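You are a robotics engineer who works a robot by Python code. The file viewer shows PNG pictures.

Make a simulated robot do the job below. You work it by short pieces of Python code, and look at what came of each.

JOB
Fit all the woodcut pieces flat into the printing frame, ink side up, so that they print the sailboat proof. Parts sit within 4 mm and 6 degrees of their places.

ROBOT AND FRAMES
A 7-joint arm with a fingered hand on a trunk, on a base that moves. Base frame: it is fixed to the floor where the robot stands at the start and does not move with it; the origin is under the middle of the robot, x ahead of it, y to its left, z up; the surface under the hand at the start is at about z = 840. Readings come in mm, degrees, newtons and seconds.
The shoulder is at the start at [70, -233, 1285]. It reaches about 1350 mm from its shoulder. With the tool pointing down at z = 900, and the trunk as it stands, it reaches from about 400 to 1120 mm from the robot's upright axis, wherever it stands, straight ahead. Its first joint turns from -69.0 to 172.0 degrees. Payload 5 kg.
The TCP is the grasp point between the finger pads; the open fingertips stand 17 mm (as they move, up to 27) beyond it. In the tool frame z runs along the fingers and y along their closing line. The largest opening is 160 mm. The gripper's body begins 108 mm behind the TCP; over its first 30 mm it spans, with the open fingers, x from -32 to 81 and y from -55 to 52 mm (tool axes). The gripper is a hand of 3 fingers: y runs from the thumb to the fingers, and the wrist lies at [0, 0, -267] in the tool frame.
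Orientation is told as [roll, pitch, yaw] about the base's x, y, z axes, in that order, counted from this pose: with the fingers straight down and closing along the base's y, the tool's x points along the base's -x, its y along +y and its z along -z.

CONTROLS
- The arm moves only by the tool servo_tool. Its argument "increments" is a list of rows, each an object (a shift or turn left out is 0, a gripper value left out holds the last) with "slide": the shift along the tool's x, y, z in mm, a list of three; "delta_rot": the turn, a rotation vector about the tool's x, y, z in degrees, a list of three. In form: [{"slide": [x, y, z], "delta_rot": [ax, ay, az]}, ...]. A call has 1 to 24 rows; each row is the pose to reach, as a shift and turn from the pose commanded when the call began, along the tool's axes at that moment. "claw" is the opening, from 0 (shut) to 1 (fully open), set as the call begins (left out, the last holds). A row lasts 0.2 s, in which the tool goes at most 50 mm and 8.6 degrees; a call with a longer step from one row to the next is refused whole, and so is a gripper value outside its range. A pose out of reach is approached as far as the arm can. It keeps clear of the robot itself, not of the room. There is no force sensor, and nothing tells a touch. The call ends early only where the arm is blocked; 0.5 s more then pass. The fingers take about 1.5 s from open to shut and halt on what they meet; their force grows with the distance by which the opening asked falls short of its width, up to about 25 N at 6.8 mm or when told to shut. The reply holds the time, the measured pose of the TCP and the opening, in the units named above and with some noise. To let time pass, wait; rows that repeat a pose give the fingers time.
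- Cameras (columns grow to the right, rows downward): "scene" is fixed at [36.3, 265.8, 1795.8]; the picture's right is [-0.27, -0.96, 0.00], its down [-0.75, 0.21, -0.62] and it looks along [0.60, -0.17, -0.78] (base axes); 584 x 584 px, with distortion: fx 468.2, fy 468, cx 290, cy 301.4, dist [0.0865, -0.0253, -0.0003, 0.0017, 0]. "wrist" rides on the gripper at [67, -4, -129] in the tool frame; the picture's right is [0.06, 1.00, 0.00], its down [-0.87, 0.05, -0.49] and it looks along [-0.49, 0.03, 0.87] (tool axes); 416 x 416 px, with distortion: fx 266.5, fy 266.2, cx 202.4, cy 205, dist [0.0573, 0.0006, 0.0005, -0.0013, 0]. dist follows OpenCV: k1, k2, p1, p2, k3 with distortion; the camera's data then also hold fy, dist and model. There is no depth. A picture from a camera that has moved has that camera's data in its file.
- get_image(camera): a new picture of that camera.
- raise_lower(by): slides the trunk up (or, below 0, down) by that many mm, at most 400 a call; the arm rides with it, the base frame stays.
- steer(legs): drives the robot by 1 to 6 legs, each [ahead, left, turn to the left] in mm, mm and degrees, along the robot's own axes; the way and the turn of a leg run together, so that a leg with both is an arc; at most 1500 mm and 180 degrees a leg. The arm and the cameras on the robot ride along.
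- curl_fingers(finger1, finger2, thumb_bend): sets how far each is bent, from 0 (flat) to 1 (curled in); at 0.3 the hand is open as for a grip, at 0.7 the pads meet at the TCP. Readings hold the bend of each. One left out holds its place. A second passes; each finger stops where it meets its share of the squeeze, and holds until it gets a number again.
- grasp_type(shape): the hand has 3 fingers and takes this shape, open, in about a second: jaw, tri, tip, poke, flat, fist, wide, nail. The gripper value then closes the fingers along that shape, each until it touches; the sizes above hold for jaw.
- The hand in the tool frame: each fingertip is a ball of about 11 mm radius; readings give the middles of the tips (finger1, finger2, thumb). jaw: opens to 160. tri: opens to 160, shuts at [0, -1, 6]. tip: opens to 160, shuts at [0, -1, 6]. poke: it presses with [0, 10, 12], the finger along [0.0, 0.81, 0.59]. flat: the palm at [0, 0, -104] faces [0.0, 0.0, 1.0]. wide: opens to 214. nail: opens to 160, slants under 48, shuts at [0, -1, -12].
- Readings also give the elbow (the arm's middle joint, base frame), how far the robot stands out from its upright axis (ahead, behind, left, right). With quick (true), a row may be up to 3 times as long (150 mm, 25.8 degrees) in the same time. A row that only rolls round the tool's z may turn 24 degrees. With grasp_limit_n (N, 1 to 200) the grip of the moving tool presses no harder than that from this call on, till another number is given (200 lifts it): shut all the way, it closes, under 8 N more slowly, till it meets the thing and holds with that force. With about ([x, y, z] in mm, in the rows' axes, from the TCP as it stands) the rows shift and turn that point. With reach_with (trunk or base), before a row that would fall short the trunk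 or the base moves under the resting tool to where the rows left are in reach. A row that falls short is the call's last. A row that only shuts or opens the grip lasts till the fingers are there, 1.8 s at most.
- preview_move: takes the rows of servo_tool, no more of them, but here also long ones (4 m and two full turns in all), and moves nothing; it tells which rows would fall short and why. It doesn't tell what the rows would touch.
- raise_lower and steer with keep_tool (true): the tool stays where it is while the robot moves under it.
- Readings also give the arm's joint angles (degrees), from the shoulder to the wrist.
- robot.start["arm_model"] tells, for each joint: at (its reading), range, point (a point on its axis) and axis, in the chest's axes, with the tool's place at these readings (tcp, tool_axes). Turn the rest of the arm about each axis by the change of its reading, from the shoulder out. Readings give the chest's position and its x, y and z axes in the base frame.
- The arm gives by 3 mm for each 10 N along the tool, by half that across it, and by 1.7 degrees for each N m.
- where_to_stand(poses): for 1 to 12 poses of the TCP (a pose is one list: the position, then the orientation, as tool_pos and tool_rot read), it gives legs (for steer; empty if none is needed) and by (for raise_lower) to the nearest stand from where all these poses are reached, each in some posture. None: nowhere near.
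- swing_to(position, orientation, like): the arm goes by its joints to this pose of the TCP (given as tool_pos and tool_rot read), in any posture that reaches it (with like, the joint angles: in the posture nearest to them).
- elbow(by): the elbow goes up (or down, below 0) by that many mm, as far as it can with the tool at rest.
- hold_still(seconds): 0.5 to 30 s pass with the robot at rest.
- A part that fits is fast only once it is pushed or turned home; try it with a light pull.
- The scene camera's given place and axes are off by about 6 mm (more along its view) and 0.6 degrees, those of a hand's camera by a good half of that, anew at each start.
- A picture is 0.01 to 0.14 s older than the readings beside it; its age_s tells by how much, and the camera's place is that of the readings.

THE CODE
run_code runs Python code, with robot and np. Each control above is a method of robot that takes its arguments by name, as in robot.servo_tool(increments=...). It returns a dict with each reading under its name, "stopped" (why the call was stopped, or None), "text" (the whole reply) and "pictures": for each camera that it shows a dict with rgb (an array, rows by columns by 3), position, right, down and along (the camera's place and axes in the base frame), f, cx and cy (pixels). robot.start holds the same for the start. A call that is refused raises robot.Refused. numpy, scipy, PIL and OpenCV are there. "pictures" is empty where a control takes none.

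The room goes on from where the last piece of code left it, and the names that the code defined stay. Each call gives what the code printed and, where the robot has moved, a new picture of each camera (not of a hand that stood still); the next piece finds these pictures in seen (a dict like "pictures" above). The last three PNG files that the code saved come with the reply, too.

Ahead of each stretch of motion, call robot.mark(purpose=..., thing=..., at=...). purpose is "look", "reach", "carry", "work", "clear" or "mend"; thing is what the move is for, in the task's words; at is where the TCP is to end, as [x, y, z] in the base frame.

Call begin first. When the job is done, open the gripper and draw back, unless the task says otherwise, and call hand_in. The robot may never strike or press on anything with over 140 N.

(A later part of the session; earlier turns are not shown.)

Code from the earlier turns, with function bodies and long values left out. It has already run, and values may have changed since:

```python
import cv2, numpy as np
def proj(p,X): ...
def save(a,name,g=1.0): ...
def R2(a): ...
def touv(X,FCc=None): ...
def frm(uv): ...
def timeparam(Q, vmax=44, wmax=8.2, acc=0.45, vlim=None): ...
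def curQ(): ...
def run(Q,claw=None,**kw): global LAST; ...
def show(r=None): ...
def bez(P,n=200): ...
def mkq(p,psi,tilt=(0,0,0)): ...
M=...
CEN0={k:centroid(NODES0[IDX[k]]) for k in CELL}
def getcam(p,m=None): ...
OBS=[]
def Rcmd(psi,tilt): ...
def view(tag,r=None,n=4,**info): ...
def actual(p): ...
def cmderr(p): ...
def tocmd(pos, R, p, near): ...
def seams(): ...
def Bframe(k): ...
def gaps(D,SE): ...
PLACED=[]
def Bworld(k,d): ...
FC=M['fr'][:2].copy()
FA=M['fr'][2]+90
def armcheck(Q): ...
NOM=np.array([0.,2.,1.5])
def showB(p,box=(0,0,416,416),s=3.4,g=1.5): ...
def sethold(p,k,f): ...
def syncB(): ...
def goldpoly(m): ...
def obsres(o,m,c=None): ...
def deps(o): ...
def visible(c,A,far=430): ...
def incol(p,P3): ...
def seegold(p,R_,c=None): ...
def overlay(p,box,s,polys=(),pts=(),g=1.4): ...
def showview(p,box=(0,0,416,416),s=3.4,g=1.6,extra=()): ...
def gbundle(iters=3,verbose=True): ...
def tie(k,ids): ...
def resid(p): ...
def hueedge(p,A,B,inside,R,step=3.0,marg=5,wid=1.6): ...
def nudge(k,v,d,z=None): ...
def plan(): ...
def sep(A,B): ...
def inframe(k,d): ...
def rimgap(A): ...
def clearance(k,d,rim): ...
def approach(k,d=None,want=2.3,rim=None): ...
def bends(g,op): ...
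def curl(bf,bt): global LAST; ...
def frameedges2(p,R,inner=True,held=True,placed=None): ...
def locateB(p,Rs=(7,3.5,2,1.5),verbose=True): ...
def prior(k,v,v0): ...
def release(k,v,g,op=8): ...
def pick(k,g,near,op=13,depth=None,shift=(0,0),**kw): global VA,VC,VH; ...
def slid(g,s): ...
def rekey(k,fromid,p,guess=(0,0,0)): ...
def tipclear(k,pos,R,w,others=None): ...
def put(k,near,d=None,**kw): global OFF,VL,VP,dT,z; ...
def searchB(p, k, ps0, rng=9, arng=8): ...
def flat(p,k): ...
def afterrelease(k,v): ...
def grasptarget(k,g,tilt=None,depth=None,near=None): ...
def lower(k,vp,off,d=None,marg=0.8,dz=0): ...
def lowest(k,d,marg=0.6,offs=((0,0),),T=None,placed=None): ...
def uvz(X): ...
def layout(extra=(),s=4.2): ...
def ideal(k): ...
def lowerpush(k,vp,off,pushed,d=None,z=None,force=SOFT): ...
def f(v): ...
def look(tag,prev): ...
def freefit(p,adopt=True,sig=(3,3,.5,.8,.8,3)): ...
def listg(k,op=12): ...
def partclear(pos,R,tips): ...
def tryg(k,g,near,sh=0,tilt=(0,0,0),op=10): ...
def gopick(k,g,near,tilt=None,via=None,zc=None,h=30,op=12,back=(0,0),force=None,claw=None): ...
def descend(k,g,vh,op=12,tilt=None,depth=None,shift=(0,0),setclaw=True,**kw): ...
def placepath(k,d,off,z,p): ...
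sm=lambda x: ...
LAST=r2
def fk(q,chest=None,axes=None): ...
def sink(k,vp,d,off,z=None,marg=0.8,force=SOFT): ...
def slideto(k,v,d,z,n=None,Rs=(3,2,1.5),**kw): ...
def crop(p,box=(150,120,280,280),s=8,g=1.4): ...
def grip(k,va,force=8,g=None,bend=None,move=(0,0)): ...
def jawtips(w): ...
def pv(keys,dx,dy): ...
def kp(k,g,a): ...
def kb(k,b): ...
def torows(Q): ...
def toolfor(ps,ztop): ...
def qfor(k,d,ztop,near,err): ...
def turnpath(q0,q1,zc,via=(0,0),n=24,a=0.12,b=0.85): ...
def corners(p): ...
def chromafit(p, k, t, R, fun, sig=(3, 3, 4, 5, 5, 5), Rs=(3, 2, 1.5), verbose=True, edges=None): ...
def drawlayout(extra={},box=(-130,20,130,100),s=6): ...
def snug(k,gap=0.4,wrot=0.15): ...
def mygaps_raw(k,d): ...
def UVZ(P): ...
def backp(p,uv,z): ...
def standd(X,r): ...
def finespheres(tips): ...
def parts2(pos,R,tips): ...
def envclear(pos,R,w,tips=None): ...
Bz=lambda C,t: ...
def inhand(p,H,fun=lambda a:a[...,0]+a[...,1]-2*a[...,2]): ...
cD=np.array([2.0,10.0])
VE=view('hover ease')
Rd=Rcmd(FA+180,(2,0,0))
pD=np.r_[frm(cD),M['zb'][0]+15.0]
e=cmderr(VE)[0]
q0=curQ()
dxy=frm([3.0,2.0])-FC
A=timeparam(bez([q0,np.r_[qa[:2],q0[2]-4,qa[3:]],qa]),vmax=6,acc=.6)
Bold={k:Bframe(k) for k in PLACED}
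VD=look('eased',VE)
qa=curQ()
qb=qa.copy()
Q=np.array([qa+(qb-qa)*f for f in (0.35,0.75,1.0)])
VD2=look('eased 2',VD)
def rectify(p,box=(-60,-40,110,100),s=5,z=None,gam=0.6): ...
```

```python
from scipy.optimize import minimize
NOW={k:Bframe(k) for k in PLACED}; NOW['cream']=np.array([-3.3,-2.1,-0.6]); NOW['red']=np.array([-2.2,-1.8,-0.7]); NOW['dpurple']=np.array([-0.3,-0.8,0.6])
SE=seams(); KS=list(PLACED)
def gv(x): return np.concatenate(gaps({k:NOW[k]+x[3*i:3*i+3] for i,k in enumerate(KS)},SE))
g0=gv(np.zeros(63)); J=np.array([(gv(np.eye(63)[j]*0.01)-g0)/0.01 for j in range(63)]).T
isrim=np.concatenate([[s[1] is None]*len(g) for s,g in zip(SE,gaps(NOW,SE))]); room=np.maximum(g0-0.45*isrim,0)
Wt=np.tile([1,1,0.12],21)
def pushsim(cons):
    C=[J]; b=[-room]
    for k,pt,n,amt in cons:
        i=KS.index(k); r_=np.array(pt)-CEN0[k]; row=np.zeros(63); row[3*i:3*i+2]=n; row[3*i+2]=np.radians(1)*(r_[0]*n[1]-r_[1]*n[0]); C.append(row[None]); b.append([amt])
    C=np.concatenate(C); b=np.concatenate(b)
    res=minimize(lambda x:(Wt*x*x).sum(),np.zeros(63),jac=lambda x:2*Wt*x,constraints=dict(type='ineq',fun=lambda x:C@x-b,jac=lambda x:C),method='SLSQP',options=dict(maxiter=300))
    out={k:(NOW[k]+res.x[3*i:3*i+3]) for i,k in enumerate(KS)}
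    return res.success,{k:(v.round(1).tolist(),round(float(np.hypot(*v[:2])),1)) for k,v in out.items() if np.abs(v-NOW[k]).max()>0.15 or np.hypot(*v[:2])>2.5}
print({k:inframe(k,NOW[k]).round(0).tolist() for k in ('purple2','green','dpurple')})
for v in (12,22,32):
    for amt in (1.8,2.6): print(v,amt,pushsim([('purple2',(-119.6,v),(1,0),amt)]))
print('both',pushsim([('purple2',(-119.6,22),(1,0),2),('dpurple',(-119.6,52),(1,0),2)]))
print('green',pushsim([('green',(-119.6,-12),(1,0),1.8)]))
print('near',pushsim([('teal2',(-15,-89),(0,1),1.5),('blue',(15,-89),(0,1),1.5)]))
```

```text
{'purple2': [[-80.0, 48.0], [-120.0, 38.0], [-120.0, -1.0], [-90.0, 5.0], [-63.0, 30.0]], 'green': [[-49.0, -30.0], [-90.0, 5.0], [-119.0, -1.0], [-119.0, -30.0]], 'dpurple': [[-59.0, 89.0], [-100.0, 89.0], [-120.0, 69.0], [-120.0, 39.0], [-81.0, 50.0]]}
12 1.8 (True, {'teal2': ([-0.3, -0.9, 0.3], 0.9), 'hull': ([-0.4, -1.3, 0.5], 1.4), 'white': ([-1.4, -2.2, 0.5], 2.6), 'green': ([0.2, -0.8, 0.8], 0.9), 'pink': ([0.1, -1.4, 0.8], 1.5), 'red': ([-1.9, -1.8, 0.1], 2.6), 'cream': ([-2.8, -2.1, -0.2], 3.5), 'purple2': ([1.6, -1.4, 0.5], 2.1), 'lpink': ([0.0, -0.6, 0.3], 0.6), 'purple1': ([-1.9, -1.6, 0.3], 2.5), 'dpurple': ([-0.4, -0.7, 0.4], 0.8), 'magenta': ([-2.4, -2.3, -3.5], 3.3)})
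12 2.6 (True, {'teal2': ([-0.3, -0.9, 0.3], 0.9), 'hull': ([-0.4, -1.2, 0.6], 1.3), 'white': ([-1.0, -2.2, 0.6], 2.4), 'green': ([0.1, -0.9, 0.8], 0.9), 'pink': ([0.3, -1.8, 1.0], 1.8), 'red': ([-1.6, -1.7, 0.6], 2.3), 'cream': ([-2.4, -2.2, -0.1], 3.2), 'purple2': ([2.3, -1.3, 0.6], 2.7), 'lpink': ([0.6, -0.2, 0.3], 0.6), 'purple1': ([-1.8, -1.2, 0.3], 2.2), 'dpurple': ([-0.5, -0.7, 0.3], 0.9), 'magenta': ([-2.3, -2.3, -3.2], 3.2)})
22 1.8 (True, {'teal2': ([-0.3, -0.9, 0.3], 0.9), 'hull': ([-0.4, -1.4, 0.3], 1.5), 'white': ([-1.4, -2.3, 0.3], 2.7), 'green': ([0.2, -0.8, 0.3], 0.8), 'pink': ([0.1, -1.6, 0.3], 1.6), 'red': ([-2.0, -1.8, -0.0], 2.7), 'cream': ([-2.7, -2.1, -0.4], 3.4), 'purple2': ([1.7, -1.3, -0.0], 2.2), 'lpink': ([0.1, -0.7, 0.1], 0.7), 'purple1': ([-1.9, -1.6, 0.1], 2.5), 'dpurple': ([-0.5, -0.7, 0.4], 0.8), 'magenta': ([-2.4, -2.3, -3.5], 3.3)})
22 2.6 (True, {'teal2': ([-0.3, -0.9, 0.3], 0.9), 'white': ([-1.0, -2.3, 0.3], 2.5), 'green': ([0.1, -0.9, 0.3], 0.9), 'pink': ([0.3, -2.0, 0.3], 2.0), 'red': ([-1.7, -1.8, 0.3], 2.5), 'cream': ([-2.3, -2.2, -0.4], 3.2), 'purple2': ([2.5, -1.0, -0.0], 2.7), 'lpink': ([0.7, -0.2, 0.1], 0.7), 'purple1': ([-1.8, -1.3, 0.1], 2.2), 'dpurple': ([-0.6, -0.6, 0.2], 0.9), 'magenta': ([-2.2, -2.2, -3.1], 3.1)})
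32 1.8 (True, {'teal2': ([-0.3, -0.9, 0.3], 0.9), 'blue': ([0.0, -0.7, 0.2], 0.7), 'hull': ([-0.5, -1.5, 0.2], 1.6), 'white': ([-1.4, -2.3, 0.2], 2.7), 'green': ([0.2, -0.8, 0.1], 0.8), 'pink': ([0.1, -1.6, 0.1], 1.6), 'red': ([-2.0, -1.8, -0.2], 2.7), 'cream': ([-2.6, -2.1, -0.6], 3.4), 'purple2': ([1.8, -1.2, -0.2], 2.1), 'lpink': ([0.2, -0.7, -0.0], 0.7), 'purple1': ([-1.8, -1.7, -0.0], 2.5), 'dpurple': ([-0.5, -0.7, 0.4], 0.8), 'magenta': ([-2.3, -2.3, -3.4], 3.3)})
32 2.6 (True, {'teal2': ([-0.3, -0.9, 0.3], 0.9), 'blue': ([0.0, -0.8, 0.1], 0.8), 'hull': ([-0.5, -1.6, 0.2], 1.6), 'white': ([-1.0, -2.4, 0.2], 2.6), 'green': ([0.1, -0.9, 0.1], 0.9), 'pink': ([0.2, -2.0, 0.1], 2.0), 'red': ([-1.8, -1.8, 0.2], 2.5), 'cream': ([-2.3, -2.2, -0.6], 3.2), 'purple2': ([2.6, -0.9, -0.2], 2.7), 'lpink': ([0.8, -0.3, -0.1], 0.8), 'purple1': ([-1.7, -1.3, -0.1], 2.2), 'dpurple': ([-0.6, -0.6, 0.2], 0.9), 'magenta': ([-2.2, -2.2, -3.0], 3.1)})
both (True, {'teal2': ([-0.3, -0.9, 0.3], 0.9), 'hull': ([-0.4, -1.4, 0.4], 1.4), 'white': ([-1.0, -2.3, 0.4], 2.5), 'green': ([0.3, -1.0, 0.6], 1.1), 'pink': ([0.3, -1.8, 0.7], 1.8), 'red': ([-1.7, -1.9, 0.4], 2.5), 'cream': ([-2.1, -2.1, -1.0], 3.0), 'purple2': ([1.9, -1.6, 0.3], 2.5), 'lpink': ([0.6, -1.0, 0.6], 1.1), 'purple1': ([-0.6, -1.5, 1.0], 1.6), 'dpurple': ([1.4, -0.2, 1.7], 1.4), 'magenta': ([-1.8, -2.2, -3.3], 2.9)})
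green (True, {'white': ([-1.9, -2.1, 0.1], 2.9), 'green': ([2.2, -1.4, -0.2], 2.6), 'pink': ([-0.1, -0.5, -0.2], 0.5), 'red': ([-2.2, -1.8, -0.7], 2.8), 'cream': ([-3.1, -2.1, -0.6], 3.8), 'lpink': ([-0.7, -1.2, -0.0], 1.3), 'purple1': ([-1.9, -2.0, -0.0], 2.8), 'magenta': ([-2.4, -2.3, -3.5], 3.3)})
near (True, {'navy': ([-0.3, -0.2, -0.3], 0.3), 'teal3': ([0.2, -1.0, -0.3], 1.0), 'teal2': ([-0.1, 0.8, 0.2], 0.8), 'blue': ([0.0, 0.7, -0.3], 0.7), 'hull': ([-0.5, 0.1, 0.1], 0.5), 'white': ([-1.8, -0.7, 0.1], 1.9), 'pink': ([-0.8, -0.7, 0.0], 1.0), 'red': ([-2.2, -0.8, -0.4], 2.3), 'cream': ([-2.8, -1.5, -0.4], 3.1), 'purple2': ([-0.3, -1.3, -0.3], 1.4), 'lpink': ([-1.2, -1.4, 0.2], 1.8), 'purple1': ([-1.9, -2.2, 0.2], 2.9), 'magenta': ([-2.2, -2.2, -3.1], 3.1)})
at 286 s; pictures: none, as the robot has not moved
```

```python
def brief(o): return {k:v for k,v in o[1].items() if k in('white','cream','magenta','purple2','dpurple','purple1','red','lorange','pink')}
print('dp only',brief(pushsim([('dpurple',(-119.6,62),(1,0),2.6)])))
print('seam',brief(pushsim([('purple2',(-119.6,37),(0.98,-0.2),2.3),('dpurple',(-119.6,41),(0.98,0.2),2.3)])))
for a,b in((2.0,2.6),(2.3,2.8)): print('two',a,b,brief(pushsim([('purple2',(-119.6,20),(1,0),a),('dpurple',(-119.6,62),(1,0),b)])))
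print('two+near',brief(pushsim([('purple2',(-119.6,20),(1,0),1.8),('dpurple',(-119.6,62),(1,0),2.2),('teal2',(-15,-89),(0,1),1.3),('blue',(15,-89),(0,1),1.3)])))
WP=120.; tpP=jawtips(WP); tpP[2,1]=-(WP/2+11.5)
for tl in (-4,-5):
    Rp=Rcmd(FA+180,(tl,0,0))
    for v in (20,60):
        th=np.r_[frm([-134,v]),M['zb'][0]+6.4]; p=th-Rp@tpP[2]
        print(tl,v,touv(p).round(1),p[2].round(1),'tip centres over the tops',((p+tpP@Rp.T)[:,2]-M['zb'][0]).round(1),parts2(p,Rp,tpP))
```

```text
dp only {'white': ([-1.7, -2.2, 0.1], 2.8), 'pink': ([-0.4, -1.2, 0.6], 1.2), 'red': ([-2.2, -1.9, -0.8], 2.9), 'cream': ([-2.5, -2.0, -1.8], 3.2), 'purple2': ([-0.5, -1.9, 0.2], 2.0), 'purple1': ([-0.7, -2.1, 1.6], 2.2), 'dpurple': ([2.2, -0.2, 1.6], 2.2), 'magenta': ([-2.0, -2.3, -3.5], 3.0)}
seam {'white': ([-0.7, -2.3, 0.3], 2.4), 'pink': ([0.4, -2.3, 0.2], 2.4), 'red': ([-1.4, -1.8, 0.3], 2.3), 'cream': ([-1.9, -2.2, -0.6], 2.9), 'purple2': ([2.3, -1.7, -0.1], 2.9), 'purple1': ([-0.6, -1.5, 1.1], 1.6), 'dpurple': ([1.6, -0.1, 1.5], 1.6), 'magenta': ([-1.8, -2.2, -3.2], 2.8)}
two 2.0 2.6 {'white': ([-0.9, -2.2, 0.4], 2.4), 'pink': ([0.3, -1.8, 0.7], 1.9), 'red': ([-1.6, -1.9, 0.4], 2.5), 'cream': ([-1.9, -2.0, -1.4], 2.7), 'purple2': ([1.9, -1.7, 0.4], 2.5), 'purple1': ([-0.2, -1.8, 0.7], 1.8), 'lorange': ([-0.4, -2.5, -1.5], 2.5), 'dpurple': ([2.3, 0.4, 0.7], 2.3), 'magenta': ([-1.4, -2.2, -3.7], 2.6)}
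two 2.3 2.8 {'white': ([-0.7, -2.2, 0.4], 2.4), 'pink': ([0.4, -2.0, 0.7], 2.0), 'red': ([-1.4, -1.9, 0.4], 2.4), 'cream': ([-1.7, -1.9, -1.4], 2.6), 'purple2': ([2.2, -1.6, 0.3], 2.7), 'purple1': ([0.0, -1.7, 0.6], 1.7), 'lorange': ([-0.4, -2.5, -1.7], 2.6), 'dpurple': ([2.5, 0.4, 0.6], 2.5), 'magenta': ([-1.1, -2.2, -3.8], 2.5)}
two+near {'white': ([-0.5, -0.9, 0.2], 1.0), 'pink': ([-0.1, -1.7, 0.5], 1.7), 'red': ([-1.0, -0.9, -0.2], 1.4), 'cream': ([-1.7, -1.4, -0.5], 2.3), 'purple2': ([1.7, -1.3, 0.2], 2.2), 'purple1': ([-0.4, -1.5, 0.6], 1.6), 'dpurple': ([1.9, 0.4, 0.6], 2.0), 'magenta': ([-1.5, -2.0, -2.5], 2.5)}
-4 20 [-63.  20.] 880.3 tip centres over the tops [15.3 15.3  6.4] {'f': 87.6, 'th': 98.0, 'palm': 116.2, 'cam': 71.3, 'wrist': 127.3, 'box': 116.4}
-4 60 [-63.  60.] 880.3 tip centres over the tops [15.3 15.3  6.4] {'f': 51.0, 'th': 59.8, 'palm': 78.2, 'cam': 33.2, 'wrist': 89.2, 'box': 78.4}
-5 20 [-63.2  20. ] 881.5 tip centres over the tops [17.7 17.7  6.4] {'f': 88.5, 'th': 98.0, 'palm': 116.4, 'cam': 71.5, 'wrist': 127.6, 'box': 116.5}
-5 60 [-63.2  60. ] 881.5 tip centres over the tops [17.7 17.7  6.4] {'f': 51.8, 'th': 59.8, 'palm': 78.4, 'cam': 33.5, 'wrist': 89.6, 'box': 78.5}
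at 286 s; pictures: none, as the robot has not moved
```

```python
TLP=(-5,0,0); Rp=Rcmd(FA+180,TLP); VP0=40.3
th=np.r_[frm([-135.5,VP0]),M['zb'][0]+6.8]; pP=th-Rp@tpP[2]
q0=curQ(); q1=tocmd(pP,Rp,VE,FA+180); q1[:3]=pP-np.array([-1.3,1.6,2.6])
s=np.linspace(0,1,300); Dp=q0+sm((s-0.12)/0.6)[:,None]*(q1-q0); zc=q1[2]+22
Dp[:,2]=np.where(s<0.5,q0[2]+(zc-q0[2])*np.sin(np.clip(s/0.35,0,1)*np.pi/2),q1[2]+(zc-q1[2])*np.sin(np.clip((1-s)/0.42,0,1)*np.pi/2))
Q=timeparam(Dp,vmax=20,vlim=np.interp(s,[0,0.7,0.8,1],[20,20,9,7]))
for q in Q: 
    R_=Rcmd(q[3],q[4:]); T=q[:3]+[-1.3,1.6,2.6]+tpP@R_.T; print(touv(T[2]).round(1),(T[:,2]-M['zb'][0]).round(1),envclear(q[:3]+NOM,R_,WP))
tx=robot.preview_move(increments=torows(Q))['text']; assert tx.startswith('every row'),tx
robot.mark(purpose='reach',thing='the left-hand purple pieces, to ease the block to the middle',at=pP.tolist())
r=run(Q,claw=WP/160); show()
VT=view('beside seam'); locateB(VT,(4,2.5,1.5)); a,R=actual(VT); T=a+VT['tips']@R.T; print('tips',touv(T).round(1).tolist(),(T[:,2]-M['zb'][0]).round(1),cmderr(VT))
print({n:Bframe(n).round(1).tolist() for n in PLACED})
save(showB(VT,(0,0,416,360),3.2),'a.png')
```

```text
[-63.9  13. ] [15.1 15.  21.7] (78.9, 'stand')
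[-70.9  15.5] [28.9 28.8 33.9] (80.5, 'stand')
[-87.5  21.8] [34.1 34.  35. ] (75.7, 'stand')
[-104.4   28.1] [36.1 36.  33. ] (69.6, 'stand')
[-121.3   34.5] [38.1 38.  30.9] (63.5, 'stand')
[-135.6   39.9] [35.6 35.5 24.9] (56.9, 'stand')
[-135.6   39.9] [27.1 27.  16.4] (54.2, 'stand')
[-135.6   39.9] [20.8 20.7 10.1] (52.3, 'stand')
[-135.6   39.9] [17.8 17.7  7.2] (51.4, 'stand')
t 288.7 pos [651.3, 121.6, 882.4] err [-2.74  0.98  3.1 ] [-0.13  0.05 -0.29] w 118.4 tips [[15.4, 70.0, 6.4], [-15.4, 71.7, 6.5], [0.1, -72.4, 5.4]] 
  q [110.2, 15.5, -119.8, 121.7, -64.5, 3.4, -100.0] elbow uv [249.76 -88.49] 1454.7 chest [66.0, 128.2, 1284.1]
view corr [ 0.89  0.9   0.94 -0.08 -0.08  0.01] sd [0.07 0.09 0.12] seen 15 moved {'navy': [-0.4, 0.1, 0.5], 'teal3': [-0.8, 0.3, -0.0], 'red': [-0.2, 0.5, 0.5], 'dpurple': [0.1, 0.8, -0.7], 'magenta': [0.4, 0.3, 0.5]} res 0.12
tips [[4.5, 54.9], [6.2, 24.1], [-137.5, 39.4]] [18.9 18.8  7.7] (array([-2.53,  2.27,  3.85]), array([-0.17, -0.04, -0.3 ]))
{'navy': [-0.3, -0.6, -0.7], 'teal3': [-0.4, -1.7, -1.1], 'teal2': [-0.5, -0.7, 0.3], 'blue': [0.3, -0.5, 0.2], 'teal1': [0.6, -0.7, -0.1], 'hull': [-0.8, -1.3, 0.2], 'lblue': [-0.6, -0.7, 0.7], 'white': [-2.2, -2.0, 0.3], 'green': [0.6, -0.7, -0.1], 'pink': [-0.5, -0.8, 0.3], 'red': [-2.9, -1.9, -1.1], 'cream': [-3.1, -2.3, -1.0], 'redor': [-0.9, -1.3, 0.1], 'orange': [0.8, -2.2, 0.7], 'purple2': [-0.3, -1.5, -0.2], 'lpink': [-1.1, -1.3, 0.5], 'purple1': [-2.0, -2.1, 0.6], 'lorange': [-0.5, -2.5, -1.3], 'dpurple': [-0.8, -0.9, 0.6], 'magenta': [-2.5, -1.8, -3.0], 'yellow': [-0.6, -0.9, 0.0]}
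at 289 s; pictures: scene, wrist, a.png
```

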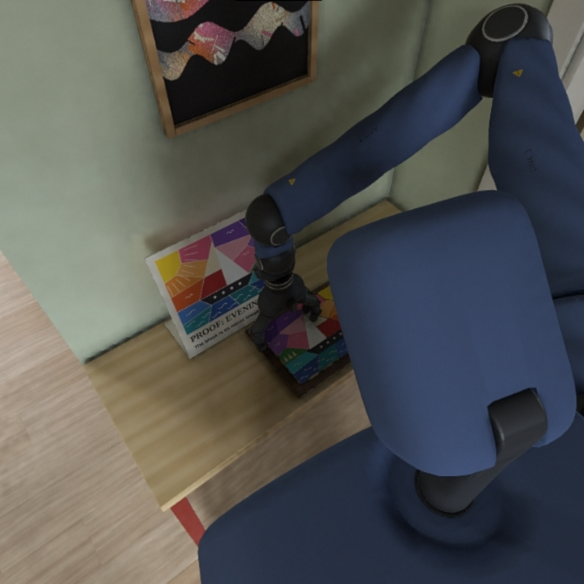

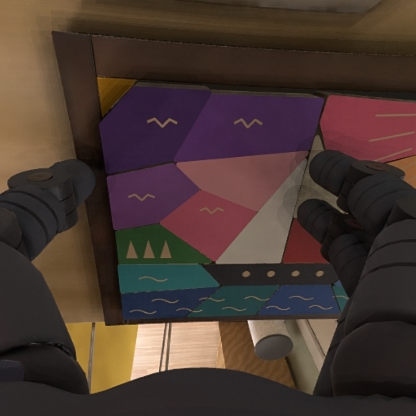

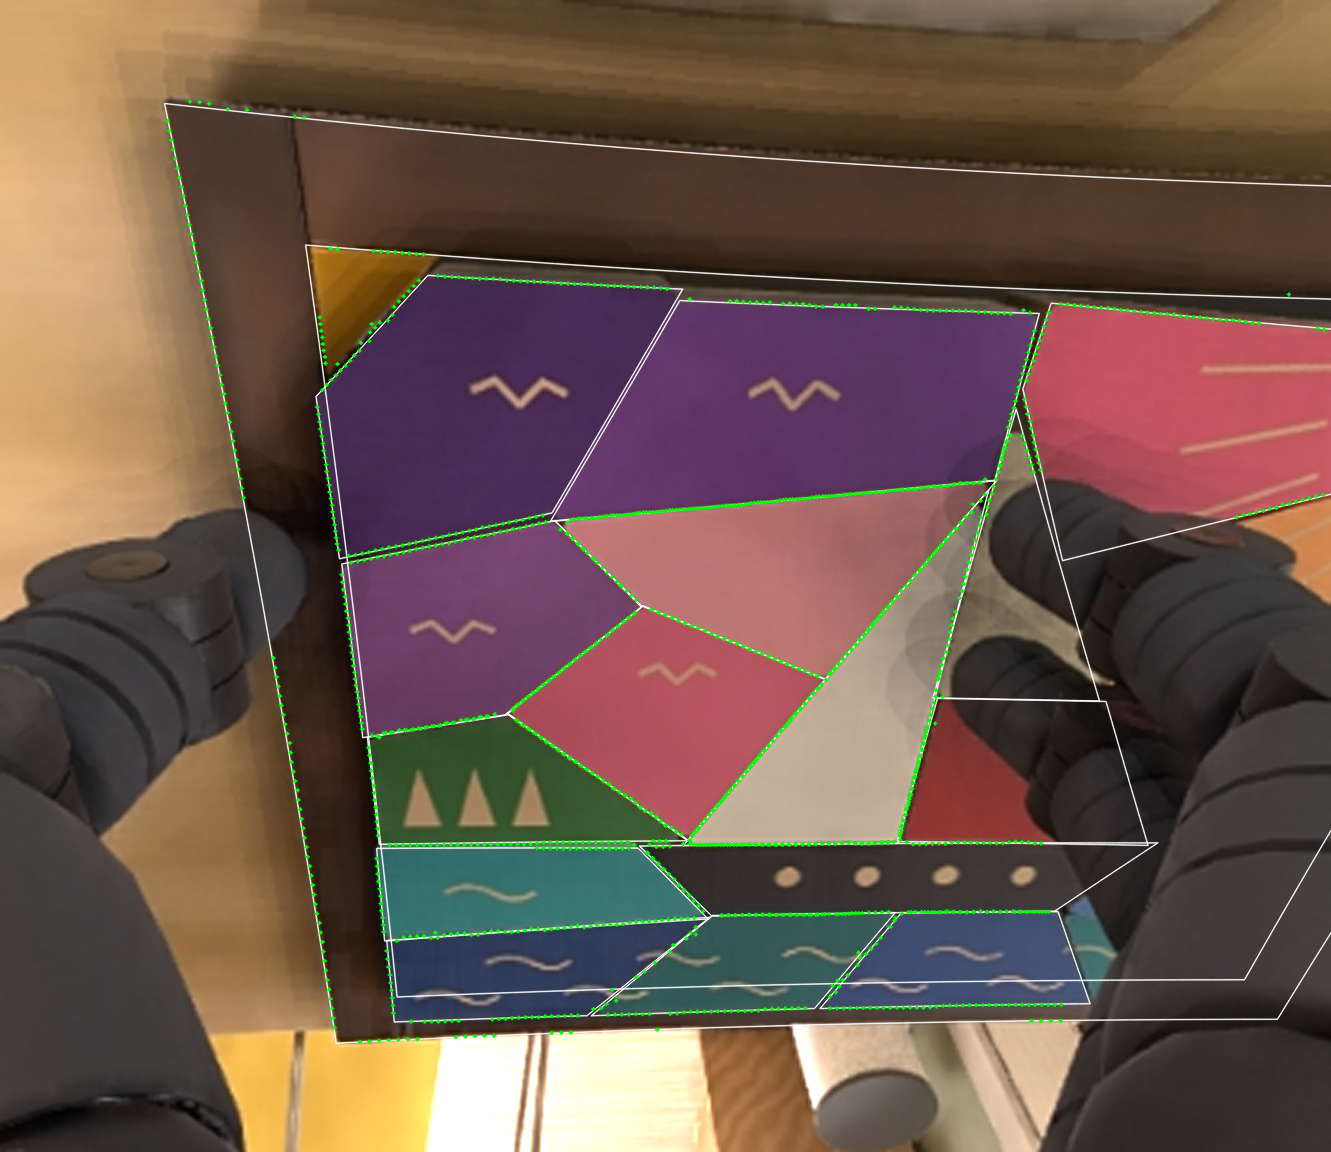

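```python
qa=curQ(); qb=qa.copy(); qb[:2]+=frm([9.0,0.6])-FC; qb[2]-=0.9
Q=np.array([qa+(qb-qa)*np.r_[f,f,min(1,2*f),f,f,f,f] for f in (0.25,0.52,0.72,0.88,1.0)])
robot.mark(purpose='work',thing='the left-hand purple pieces, pushed to ease the block to the middle',at=(np.array(LAST['tool_pos'])+(qb-qa)[:3]).tolist())
r=run(Q); show()
Bold3={k:Bframe(k) for k in PLACED}
for k,dd in dict(purple2=(1.8,0,0),dpurple=(1.8,0.3,0),purple1=(1.4,0.3,0),lpink=(1.4,0.3,0),pink=(1,-0.5,0),white=(1.1,0,0),cream=(1.0,0,0),red=(0.8,0,0),magenta=(0.6,0,0)).items(): M['B_'+k]=Bworld(k,Bold3[k]+dd)
VU=look('pushed',VT); locateB(VU,(4,2.5,1.5)); locateB(VU,(2.5,1.5)); a,R=actual(VU); T=a+VU['tips']@R.T; print('tips',touv(T).round(1).tolist(),(T[:,2]-M['zb'][0]).round(1),cmderr(VU))
for n in PLACED: print(n.ljust(8),Bframe(n).round(1),'|d| %.1f'%np.hypot(*Bframe(n)[:2]),'moved',(Bframe(n)-Bold3[n]).round(1))
save(showB(VU,(0,0,416,360),3.2),'a.png')
```

```text
t 290.1 pos [654.9, 114.0, 881.0] err [-3.08  1.49  2.6 ] [ 0.13 -0.06 -0.39] w 118.2 tips [[15.4, 70.0, 6.4], [-15.4, 71.7, 6.5], [0.7, -73.7, 5.0]] 
  q [110.3, 16.2, -120.8, 121.5, -63.7, 3.1, -101.1] elbow uv [258.42 -91.36] 1459.1 chest [65.8, 127.7, 1286.3]
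view corr [ 0.72  0.3   1.26  0.07 -0.01 -0.09] sd [0.06 0.08 0.09] seen 15 moved {'white': [-0.3, 0.5, -0.1], 'pink': [0.1, 0.6, 0.1], 'red': [0.2, 0.6, 0.4], 'cream': [0.1, 0.6, 0.5], 'purple2': [-0.6, 1.0, 0.1], 'lpink': [-0.5, 0.5, 0.1], 'purple1': [-0.5, 0.7, 0.1], 'dpurple': [0.3, 1.0, 1.4]} res 0.14
view corr [ 0.58  0.6   1.06 -0.02  0.03 -0.04] sd [0.07 0.08 0.09] seen 15 moved {'red': [0.1, 0.4, 0.3], 'cream': [-0.0, 0.4, 0.1], 'lpink': [-0.1, 0.4, 0.1], 'purple1': [-0.2, 0.4, 0.0], 'magenta': [-0.1, 0.4, 0.2]} res 0.13
tips [[13.7, 56.5], [15.5, 25.7], [-129.6, 41.7]] [17.  16.9  6.6] (array([-1.51,  2.4 ,  3.08]), array([-0.01,  0.04, -0.33]))
navy     [-0.3 -0.7 -0.6] |d| 0.8 moved [ 0.  -0.1  0.1]
teal3    [-0.6 -1.5 -1.2] |d| 1.6 moved [-0.1  0.1 -0.1]
teal2    [-0.5 -0.7  0.3] |d| 0.8 moved [ 0.  0. -0.]
blue     [ 0.1 -0.6  0.2] |d| 0.6 moved [-0.2 -0.   0. ]
teal1    [ 0.6 -0.7 -0.1] |d| 1.0 moved [0. 0. 0.]
hull     [-0.9 -1.3  0.2] |d| 1.6 moved [-0.  -0.  -0.1]
lblue    [-0.6 -0.7  0.7] |d| 0.9 moved [0. 0. 0.]
white    [-2.1 -2.1  0.3] |d| 2.9 moved [ 0.2 -0.  -0.1]
green    [ 0.5 -0.9  0.2] |d| 1.0 moved [-0.  -0.2  0.4]
pink     [-0.3 -0.8  0.4] |d| 0.9 moved [ 0.2 -0.1  0.1]
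red      [-2.8 -1.2 -0.3] |d| 3.1 moved [0.  0.6 0.7]
cream    [-3.  -1.9 -0.4] |d| 3.6 moved [0.1 0.4 0.6]
redor    [-0.9 -1.3  0.1] |d| 1.6 moved [0. 0. 0.]
orange   [ 0.8 -2.2  0.7] |d| 2.4 moved [0. 0. 0.]
purple2  [-0.  -1.7  0. ] |d| 1.7 moved [ 0.3 -0.2  0.2]
lpink    [-0.7 -1.3  0.7] |d| 1.5 moved [0.3 0.1 0.1]
purple1  [-1.9 -2.   0.7] |d| 2.7 moved [0.2 0.1 0.1]
lorange  [-0.4 -2.4 -1.2] |d| 2.4 moved [0.  0.1 0.1]
dpurple  [-0.1  0.   2.1] |d| 0.1 moved [0.7 0.9 1.6]
magenta  [-2.5 -1.8 -2.8] |d| 3.0 moved [0.1 0.  0.2]
yellow   [-0.6 -0.9  0. ] |d| 1.1 moved [0. 0. 0.]
at 290 s; pictures: scene, wrist, a.png
```

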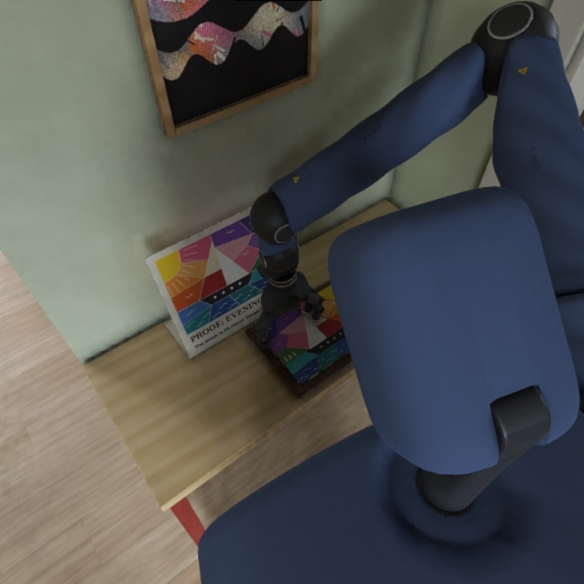

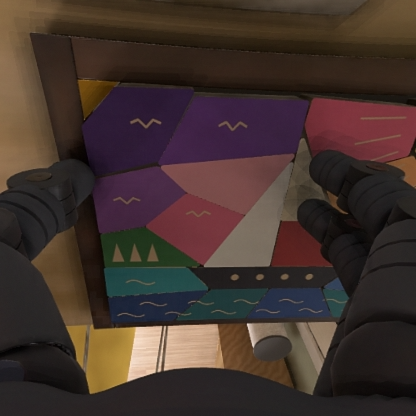

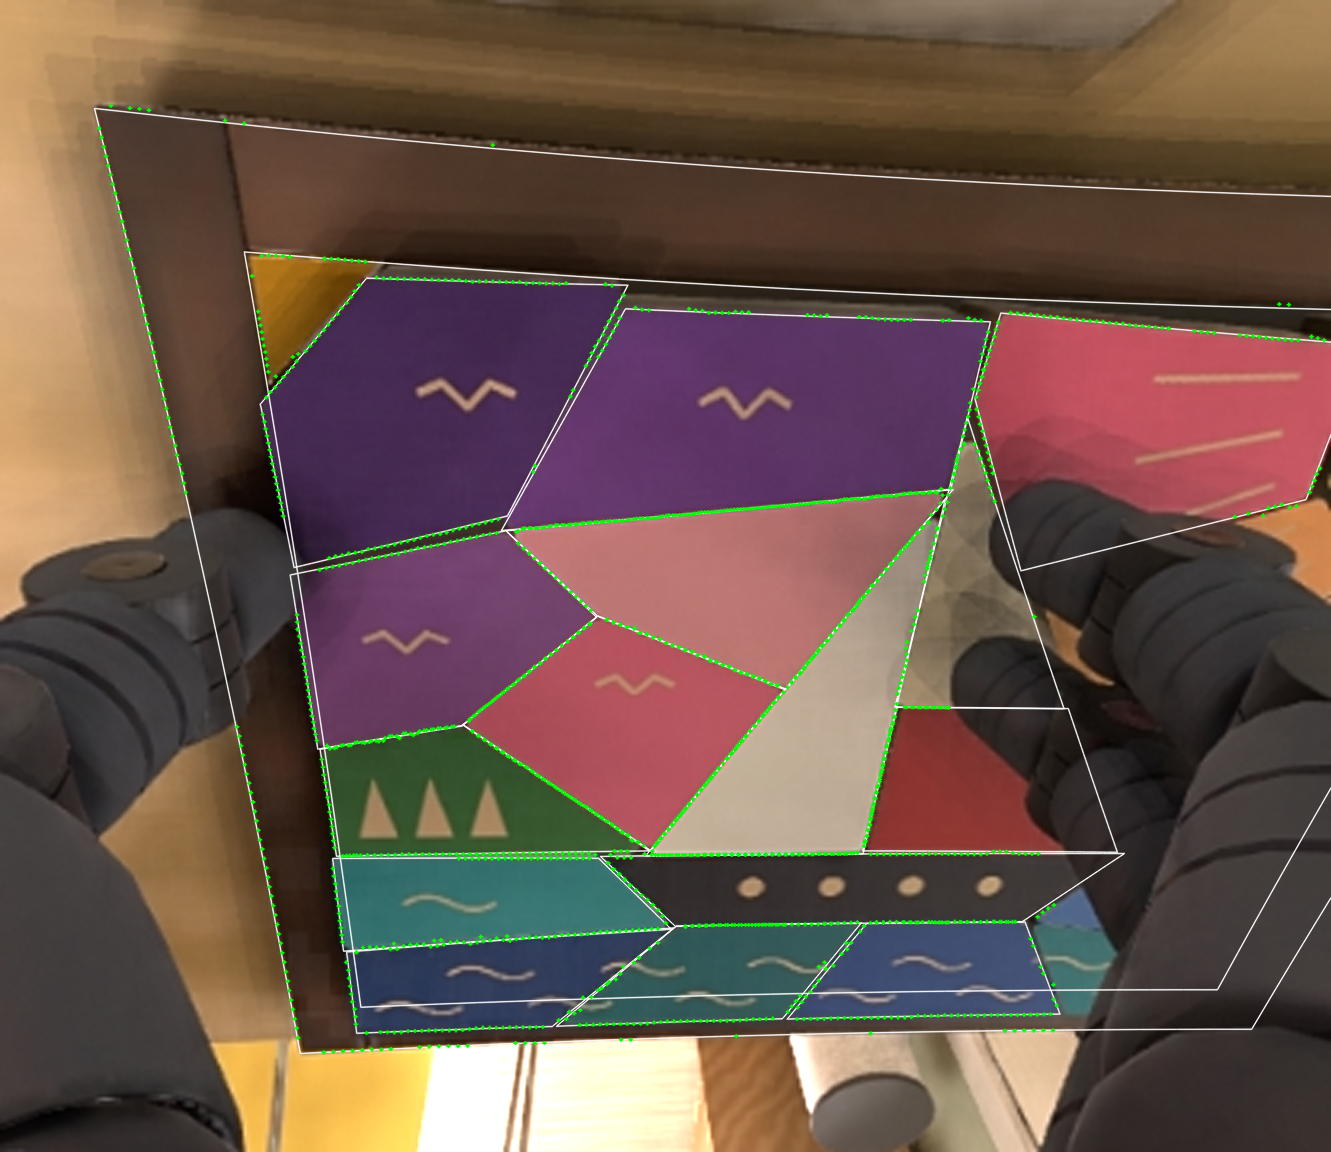

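```python
qa=curQ(); qb=qa.copy(); qb[:2]+=frm([2.5,-1.5])-FC
Q=np.array([qa+(qb-qa)*f for f in (0.35,0.72,1.0)])
r=run(Q); show()
Bold4={k:Bframe(k) for k in PLACED}
for k,dd in dict(purple2=(1.5,0,0),dpurple=(1.5,0.0,0),purple1=(1.2,0.0,0),lpink=(1.2,0.2,0),pink=(1,-0.3,0),white=(1.0,0,0),cream=(0.9,0,0),red=(0.7,0,0),magenta=(0.5,0,0)).items(): M['B_'+k]=Bworld(k,Bold4[k]+dd)
VU2=look('pushed 2',VU); locateB(VU2,(4,2.5,1.5)); locateB(VU2,(2.5,1.5)); locateB(VU2,(2,1.5)); a,R=actual(VU2); T=a+VU2['tips']@R.T; print('tips',touv(T).round(1).tolist(),(T[:,2]-M['zb'][0]).round(1),cmderr(VU2))
for n in PLACED: print(n.ljust(8),Bframe(n).round(1),'|d| %.1f'%np.hypot(*Bframe(n)[:2]),'moved',(Bframe(n)-Bold3[n]).round(1))
save(showB(VU2,(0,0,416,360),3.2),'a.png')
```

```text
t 291.1 pos [656.2, 112.7, 881.3] err [-1.33  3.07  2.9 ] [ 0.23 -0.02 -0.39] w 119.9 tips [[15.4, 70.0, 6.4], [-15.4, 71.7, 6.5], [0.7, -73.7, 5.0]] 
  q [110.3, 16.4, -120.9, 121.6, -63.7, 3.1, -101.1] elbow uv [259.81 -91.92] 1458.2 chest [65.8, 127.7, 1286.3]
view corr [ 0.44  0.95 -0.44 -0.1   0.04  0.04] sd [0.07 0.08 0.09] seen 16 moved {'navy': [0.1, 0.4, -0.2], 'teal3': [0.4, 0.4, 0.3], 'green': [-0.2, -0.3, 0.6], 'red': [0.1, -0.5, 0.3], 'cream': [-0.0, -0.1, 0.8], 'purple2': [-0.5, 0.1, 0.2], 'lpink': [-0.4, 0.0, 0.1], 'purple1': [-0.1, 0.4, 0.4], 'lorange': [0.0, 0.5, 0.2], 'dpurple': [-0.6, 0.5, 1.0], 'magenta': [0.1, 0.5, 0.7]} res 0.14
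view corr [ 0.36  1.06 -0.49 -0.13  0.04  0.09] sd [0.07 0.07 0.09] seen 16 moved {} res 0.13
view corr [ 0.34  1.12 -0.54 -0.13  0.06  0.1 ] sd [0.06 0.07 0.09] seen 16 moved {} res 0.13
tips [[15.0, 55.4], [16.8, 24.6], [-128.3, 40.5]] [16.9 16.9  6.3] (array([-1.6 ,  3.68,  2.92]), array([-0.1 ,  0.12, -0.32]))
navy     [-0.7 -0.5 -0.8] |d| 0.9 moved [-0.4  0.1 -0.2]
teal3    [-0.9 -0.8 -0.4] |d| 1.2 moved [-0.5  0.8  0.6]
teal2    [-0.5 -0.6  0.3] |d| 0.8 moved [-0.   0.1 -0. ]
blue     [-0.4 -0.5  0.1] |d| 0.7 moved [-0.7  0.  -0.1]
teal1    [ 0.6 -0.7 -0.1] |d| 1.0 moved [0. 0. 0.]
hull     [-1.3 -1.2  0.2] |d| 1.8 moved [-0.5  0.1 -0.1]
lblue    [-0.6 -0.7  0.7] |d| 0.9 moved [0. 0. 0.]
white    [-1.1 -2.   0.4] |d| 2.2 moved [1.2 0.  0. ]
green    [ 0.6 -1.2  1. ] |d| 1.4 moved [ 0.1 -0.6  1.1]
pink     [ 0.6 -1.2  0.7] |d| 1.3 moved [ 1.1 -0.4  0.4]
red      [-1.8 -1.3  0.2] |d| 2.2 moved [1.1 0.6 1.3]
cream    [-2.2 -1.9  0.5] |d| 2.9 moved [0.9 0.4 1.6]
redor    [-0.9 -1.3  0.1] |d| 1.6 moved [0. 0. 0.]
orange   [ 0.8 -2.2  0.7] |d| 2.4 moved [0. 0. 0.]
purple2  [ 1.  -2.1  0.4] |d| 2.4 moved [ 1.3 -0.6  0.5]
lpink    [ 0.1 -1.4  0.8] |d| 1.4 moved [ 1.1 -0.1  0.2]
purple1  [-1.4 -2.   1.3] |d| 2.4 moved [0.7 0.1 0.7]
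lorange  [-1.4 -2.1 -1.1] |d| 2.5 moved [-0.9  0.4  0.2]
dpurple  [ 0.5 -0.4  3.3] |d| 0.7 moved [1.3 0.5 2.7]
magenta  [-2.6 -1.4 -2. ] |d| 3.0 moved [-0.1  0.4  1. ]
yellow   [-0.6 -0.9  0. ] |d| 1.1 moved [0. 0. 0.]
at 291 s; pictures: scene, wrist, a.png
```

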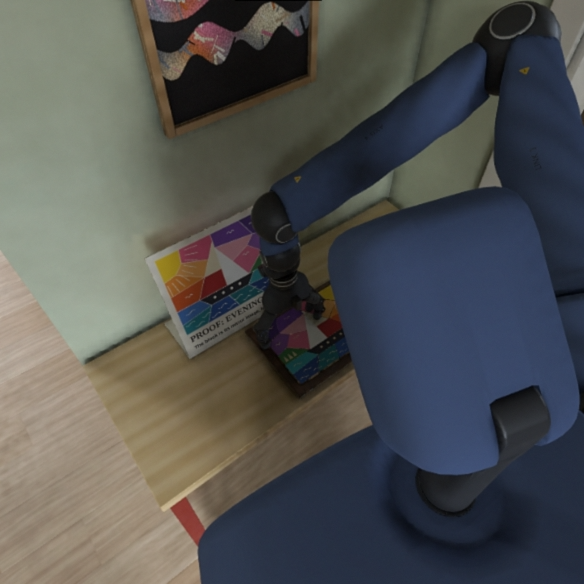

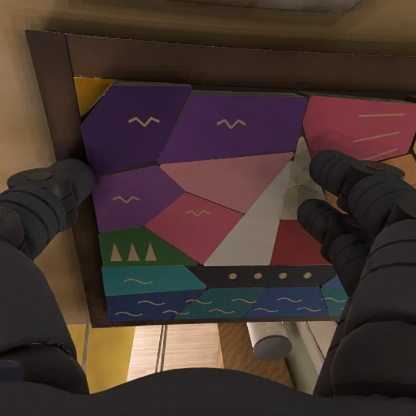

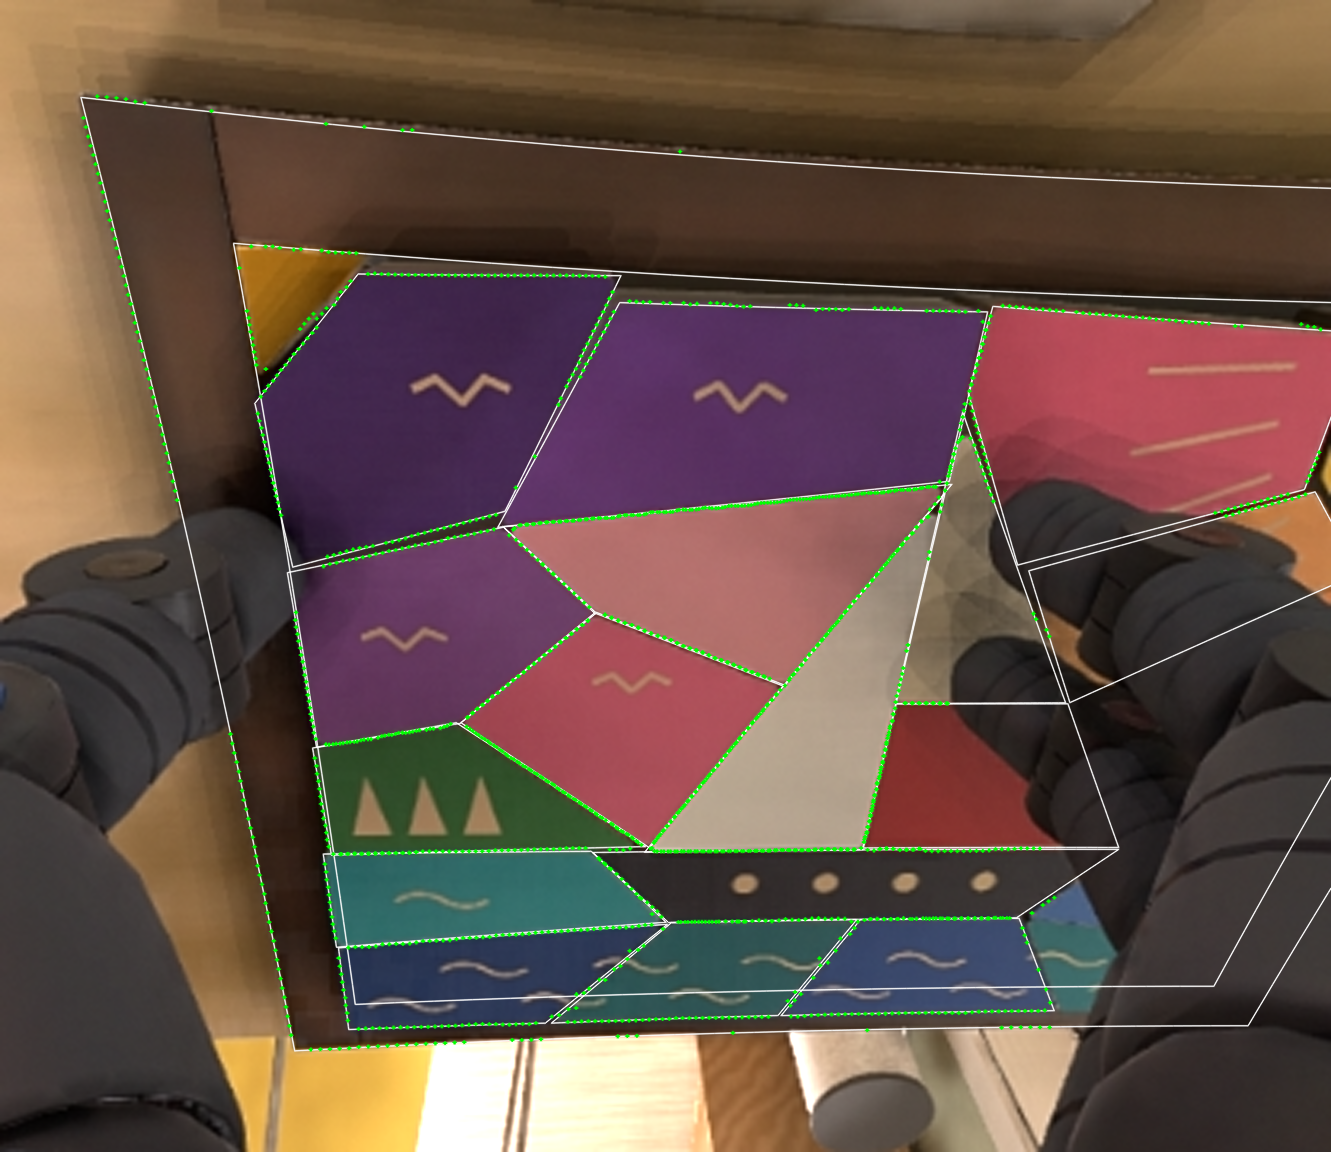

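```python
q0=curQ(); pF=np.r_[frm([0,26]),M['zb'][0]+160]; q1=mkq(pF-np.array([-1.3,1.6,2.6]),FA+180,(0,0,0))
s=np.linspace(0,1,300); Dp=q0+sm((s-0.15)/0.85)[:,None]*(q1-q0); Dp[:,2]=q0[2]+(q1[2]-q0[2])*np.sin(s*np.pi/2)
Q=timeparam(Dp,vmax=36,vlim=np.interp(s,[0,0.1,0.25,1],[14,18,36,36]))
print([(touv(q[:3]).round(0).tolist(),round(q[2])) for q in Q],min(envclear(q[:3]+NOM,Rcmd(q[3],q[4:]),160) for q in Q),armcheck(Q))
tx=robot.preview_move(increments=torows(Q))['text']; assert tx.startswith('every row'),tx
robot.mark(purpose='clear',thing='the printing frame with all its pieces',at=pF.tolist())
r=run(Q,claw=1.0); show()
Bold5={k:Bframe(k) for k in PLACED}
VF=view('final',n=10); locateB(VF,(5,3,2,1.5)); locateB(VF,(2,1.5))
for n in PLACED: print(n.ljust(8),Bframe(n).round(1),'|d| %.1f'%np.hypot(*Bframe(n)[:2]),'vs before',(Bframe(n)-Bold5[n]).round(1))
save(showB(VF,(30,0,386,270),4.0),'a.png'); save(rectify(VF,(-142,-112,142,112),4.5),'b.png')
```

```text
[([-51.0, 40.0], 885), ([-51.0, 40.0], 899), ([-51.0, 40.0], 922), ([-43.0, 38.0], 954), ([-28.0, 34.0], 986), ([-9.0, 29.0], 1010), ([2.0, 27.0], 1021)] (53.9, 'stand') ((145, 'casing'), array([ 122.,   28., -116.,  125.,  -66.,   17., -108.]))
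t 293.1 pos [662.9, 57.0, 1025.7] err [-2.23  1.71  4.41] [-0.26  0.11 -0.4 ] w 159.7 tips [[14.6, 90.9, 6.2], [-15.6, 90.2, 6.1], [0.5, -92.8, 4.7]] 
  q [121.8, 27.8, -116.1, 125.1, -66.2, 17.0, -107.2] elbow uv [ 328.8  -203.25] 1542.6 chest [64.6, 127.1, 1284.5]
view corr [ 0.68  1.23  0.28 -0.17 -0.13 -0.03] sd [0.25 0.27 0.15] seen 21 moved {'teal1': [-0.3, 0.4, 0.1], 'orange': [0.1, 0.4, -0.4], 'purple1': [0.1, -0.1, 0.4], 'magenta': [0.0, -0.2, -0.4], 'yellow': [0.2, 0.7, 0.1]} res 0.14
view corr [ 0.71  1.02  0.2  -0.13 -0.1  -0.01] sd [0.25 0.27 0.15] seen 21 moved {} res 0.13
navy     [-0.7 -0.7 -0.7] |d| 1.0 vs before [ 0.1 -0.2  0.2]
teal3    [-0.8 -1.1 -0.3] |d| 1.4 vs before [ 0.1 -0.3  0.2]
teal2    [-0.8 -0.8  0. ] |d| 1.2 vs before [-0.3 -0.2 -0.2]
blue     [-0.5 -0.3  0.5] |d| 0.5 vs before [-0.   0.2  0.4]
teal1    [ 0.1 -0.8  0. ] |d| 0.8 vs before [-0.5 -0.1  0.2]
hull     [-0.9 -1.4  0.1] |d| 1.6 vs before [ 0.5 -0.2 -0.1]
lblue    [-0.2 -0.6  0.4] |d| 0.6 vs before [ 0.4  0.1 -0.3]
white    [-0.7 -2.1  0.3] |d| 2.2 vs before [ 0.4 -0.1 -0.1]
green    [ 0.9 -1.6  1.1] |d| 1.8 vs before [ 0.3 -0.3  0.1]
pink     [ 0.9 -1.3  0.9] |d| 1.6 vs before [ 0.3 -0.1  0.2]
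red      [-1.5 -1.3  0. ] |d| 2.0 vs before [ 0.3 -0.1 -0.2]
cream    [-1.9 -2.2  0.1] |d| 2.9 vs before [ 0.3 -0.2 -0.4]
redor    [-0.9 -1.3  0.1] |d| 1.6 vs before [0.1 0.  0. ]
orange   [ 0.5 -1.9  0.3] |d| 2.0 vs before [-0.3  0.3 -0.5]
purple2  [ 1.3 -2.4  0.4] |d| 2.8 vs before [ 0.3 -0.3  0. ]
lpink    [ 0.4 -1.7  0.7] |d| 1.7 vs before [ 0.4 -0.2 -0.1]
purple1  [-1.2 -2.   1.7] |d| 2.3 vs before [ 0.1 -0.   0.5]
lorange  [-1.6 -2.5 -1.1] |d| 3.0 vs before [-0.2 -0.4 -0. ]
dpurple  [ 0.8 -0.5  3.6] |d| 0.9 vs before [ 0.3 -0.   0.4]
magenta  [-2.4 -1.6 -2.5] |d| 2.9 vs before [ 0.2 -0.1 -0.5]
yellow   [-1.2 -0.5  0.1] |d| 1.3 vs before [-0.6  0.4  0.1]
at 293 s; pictures: scene, wrist, a.png, b.png
```

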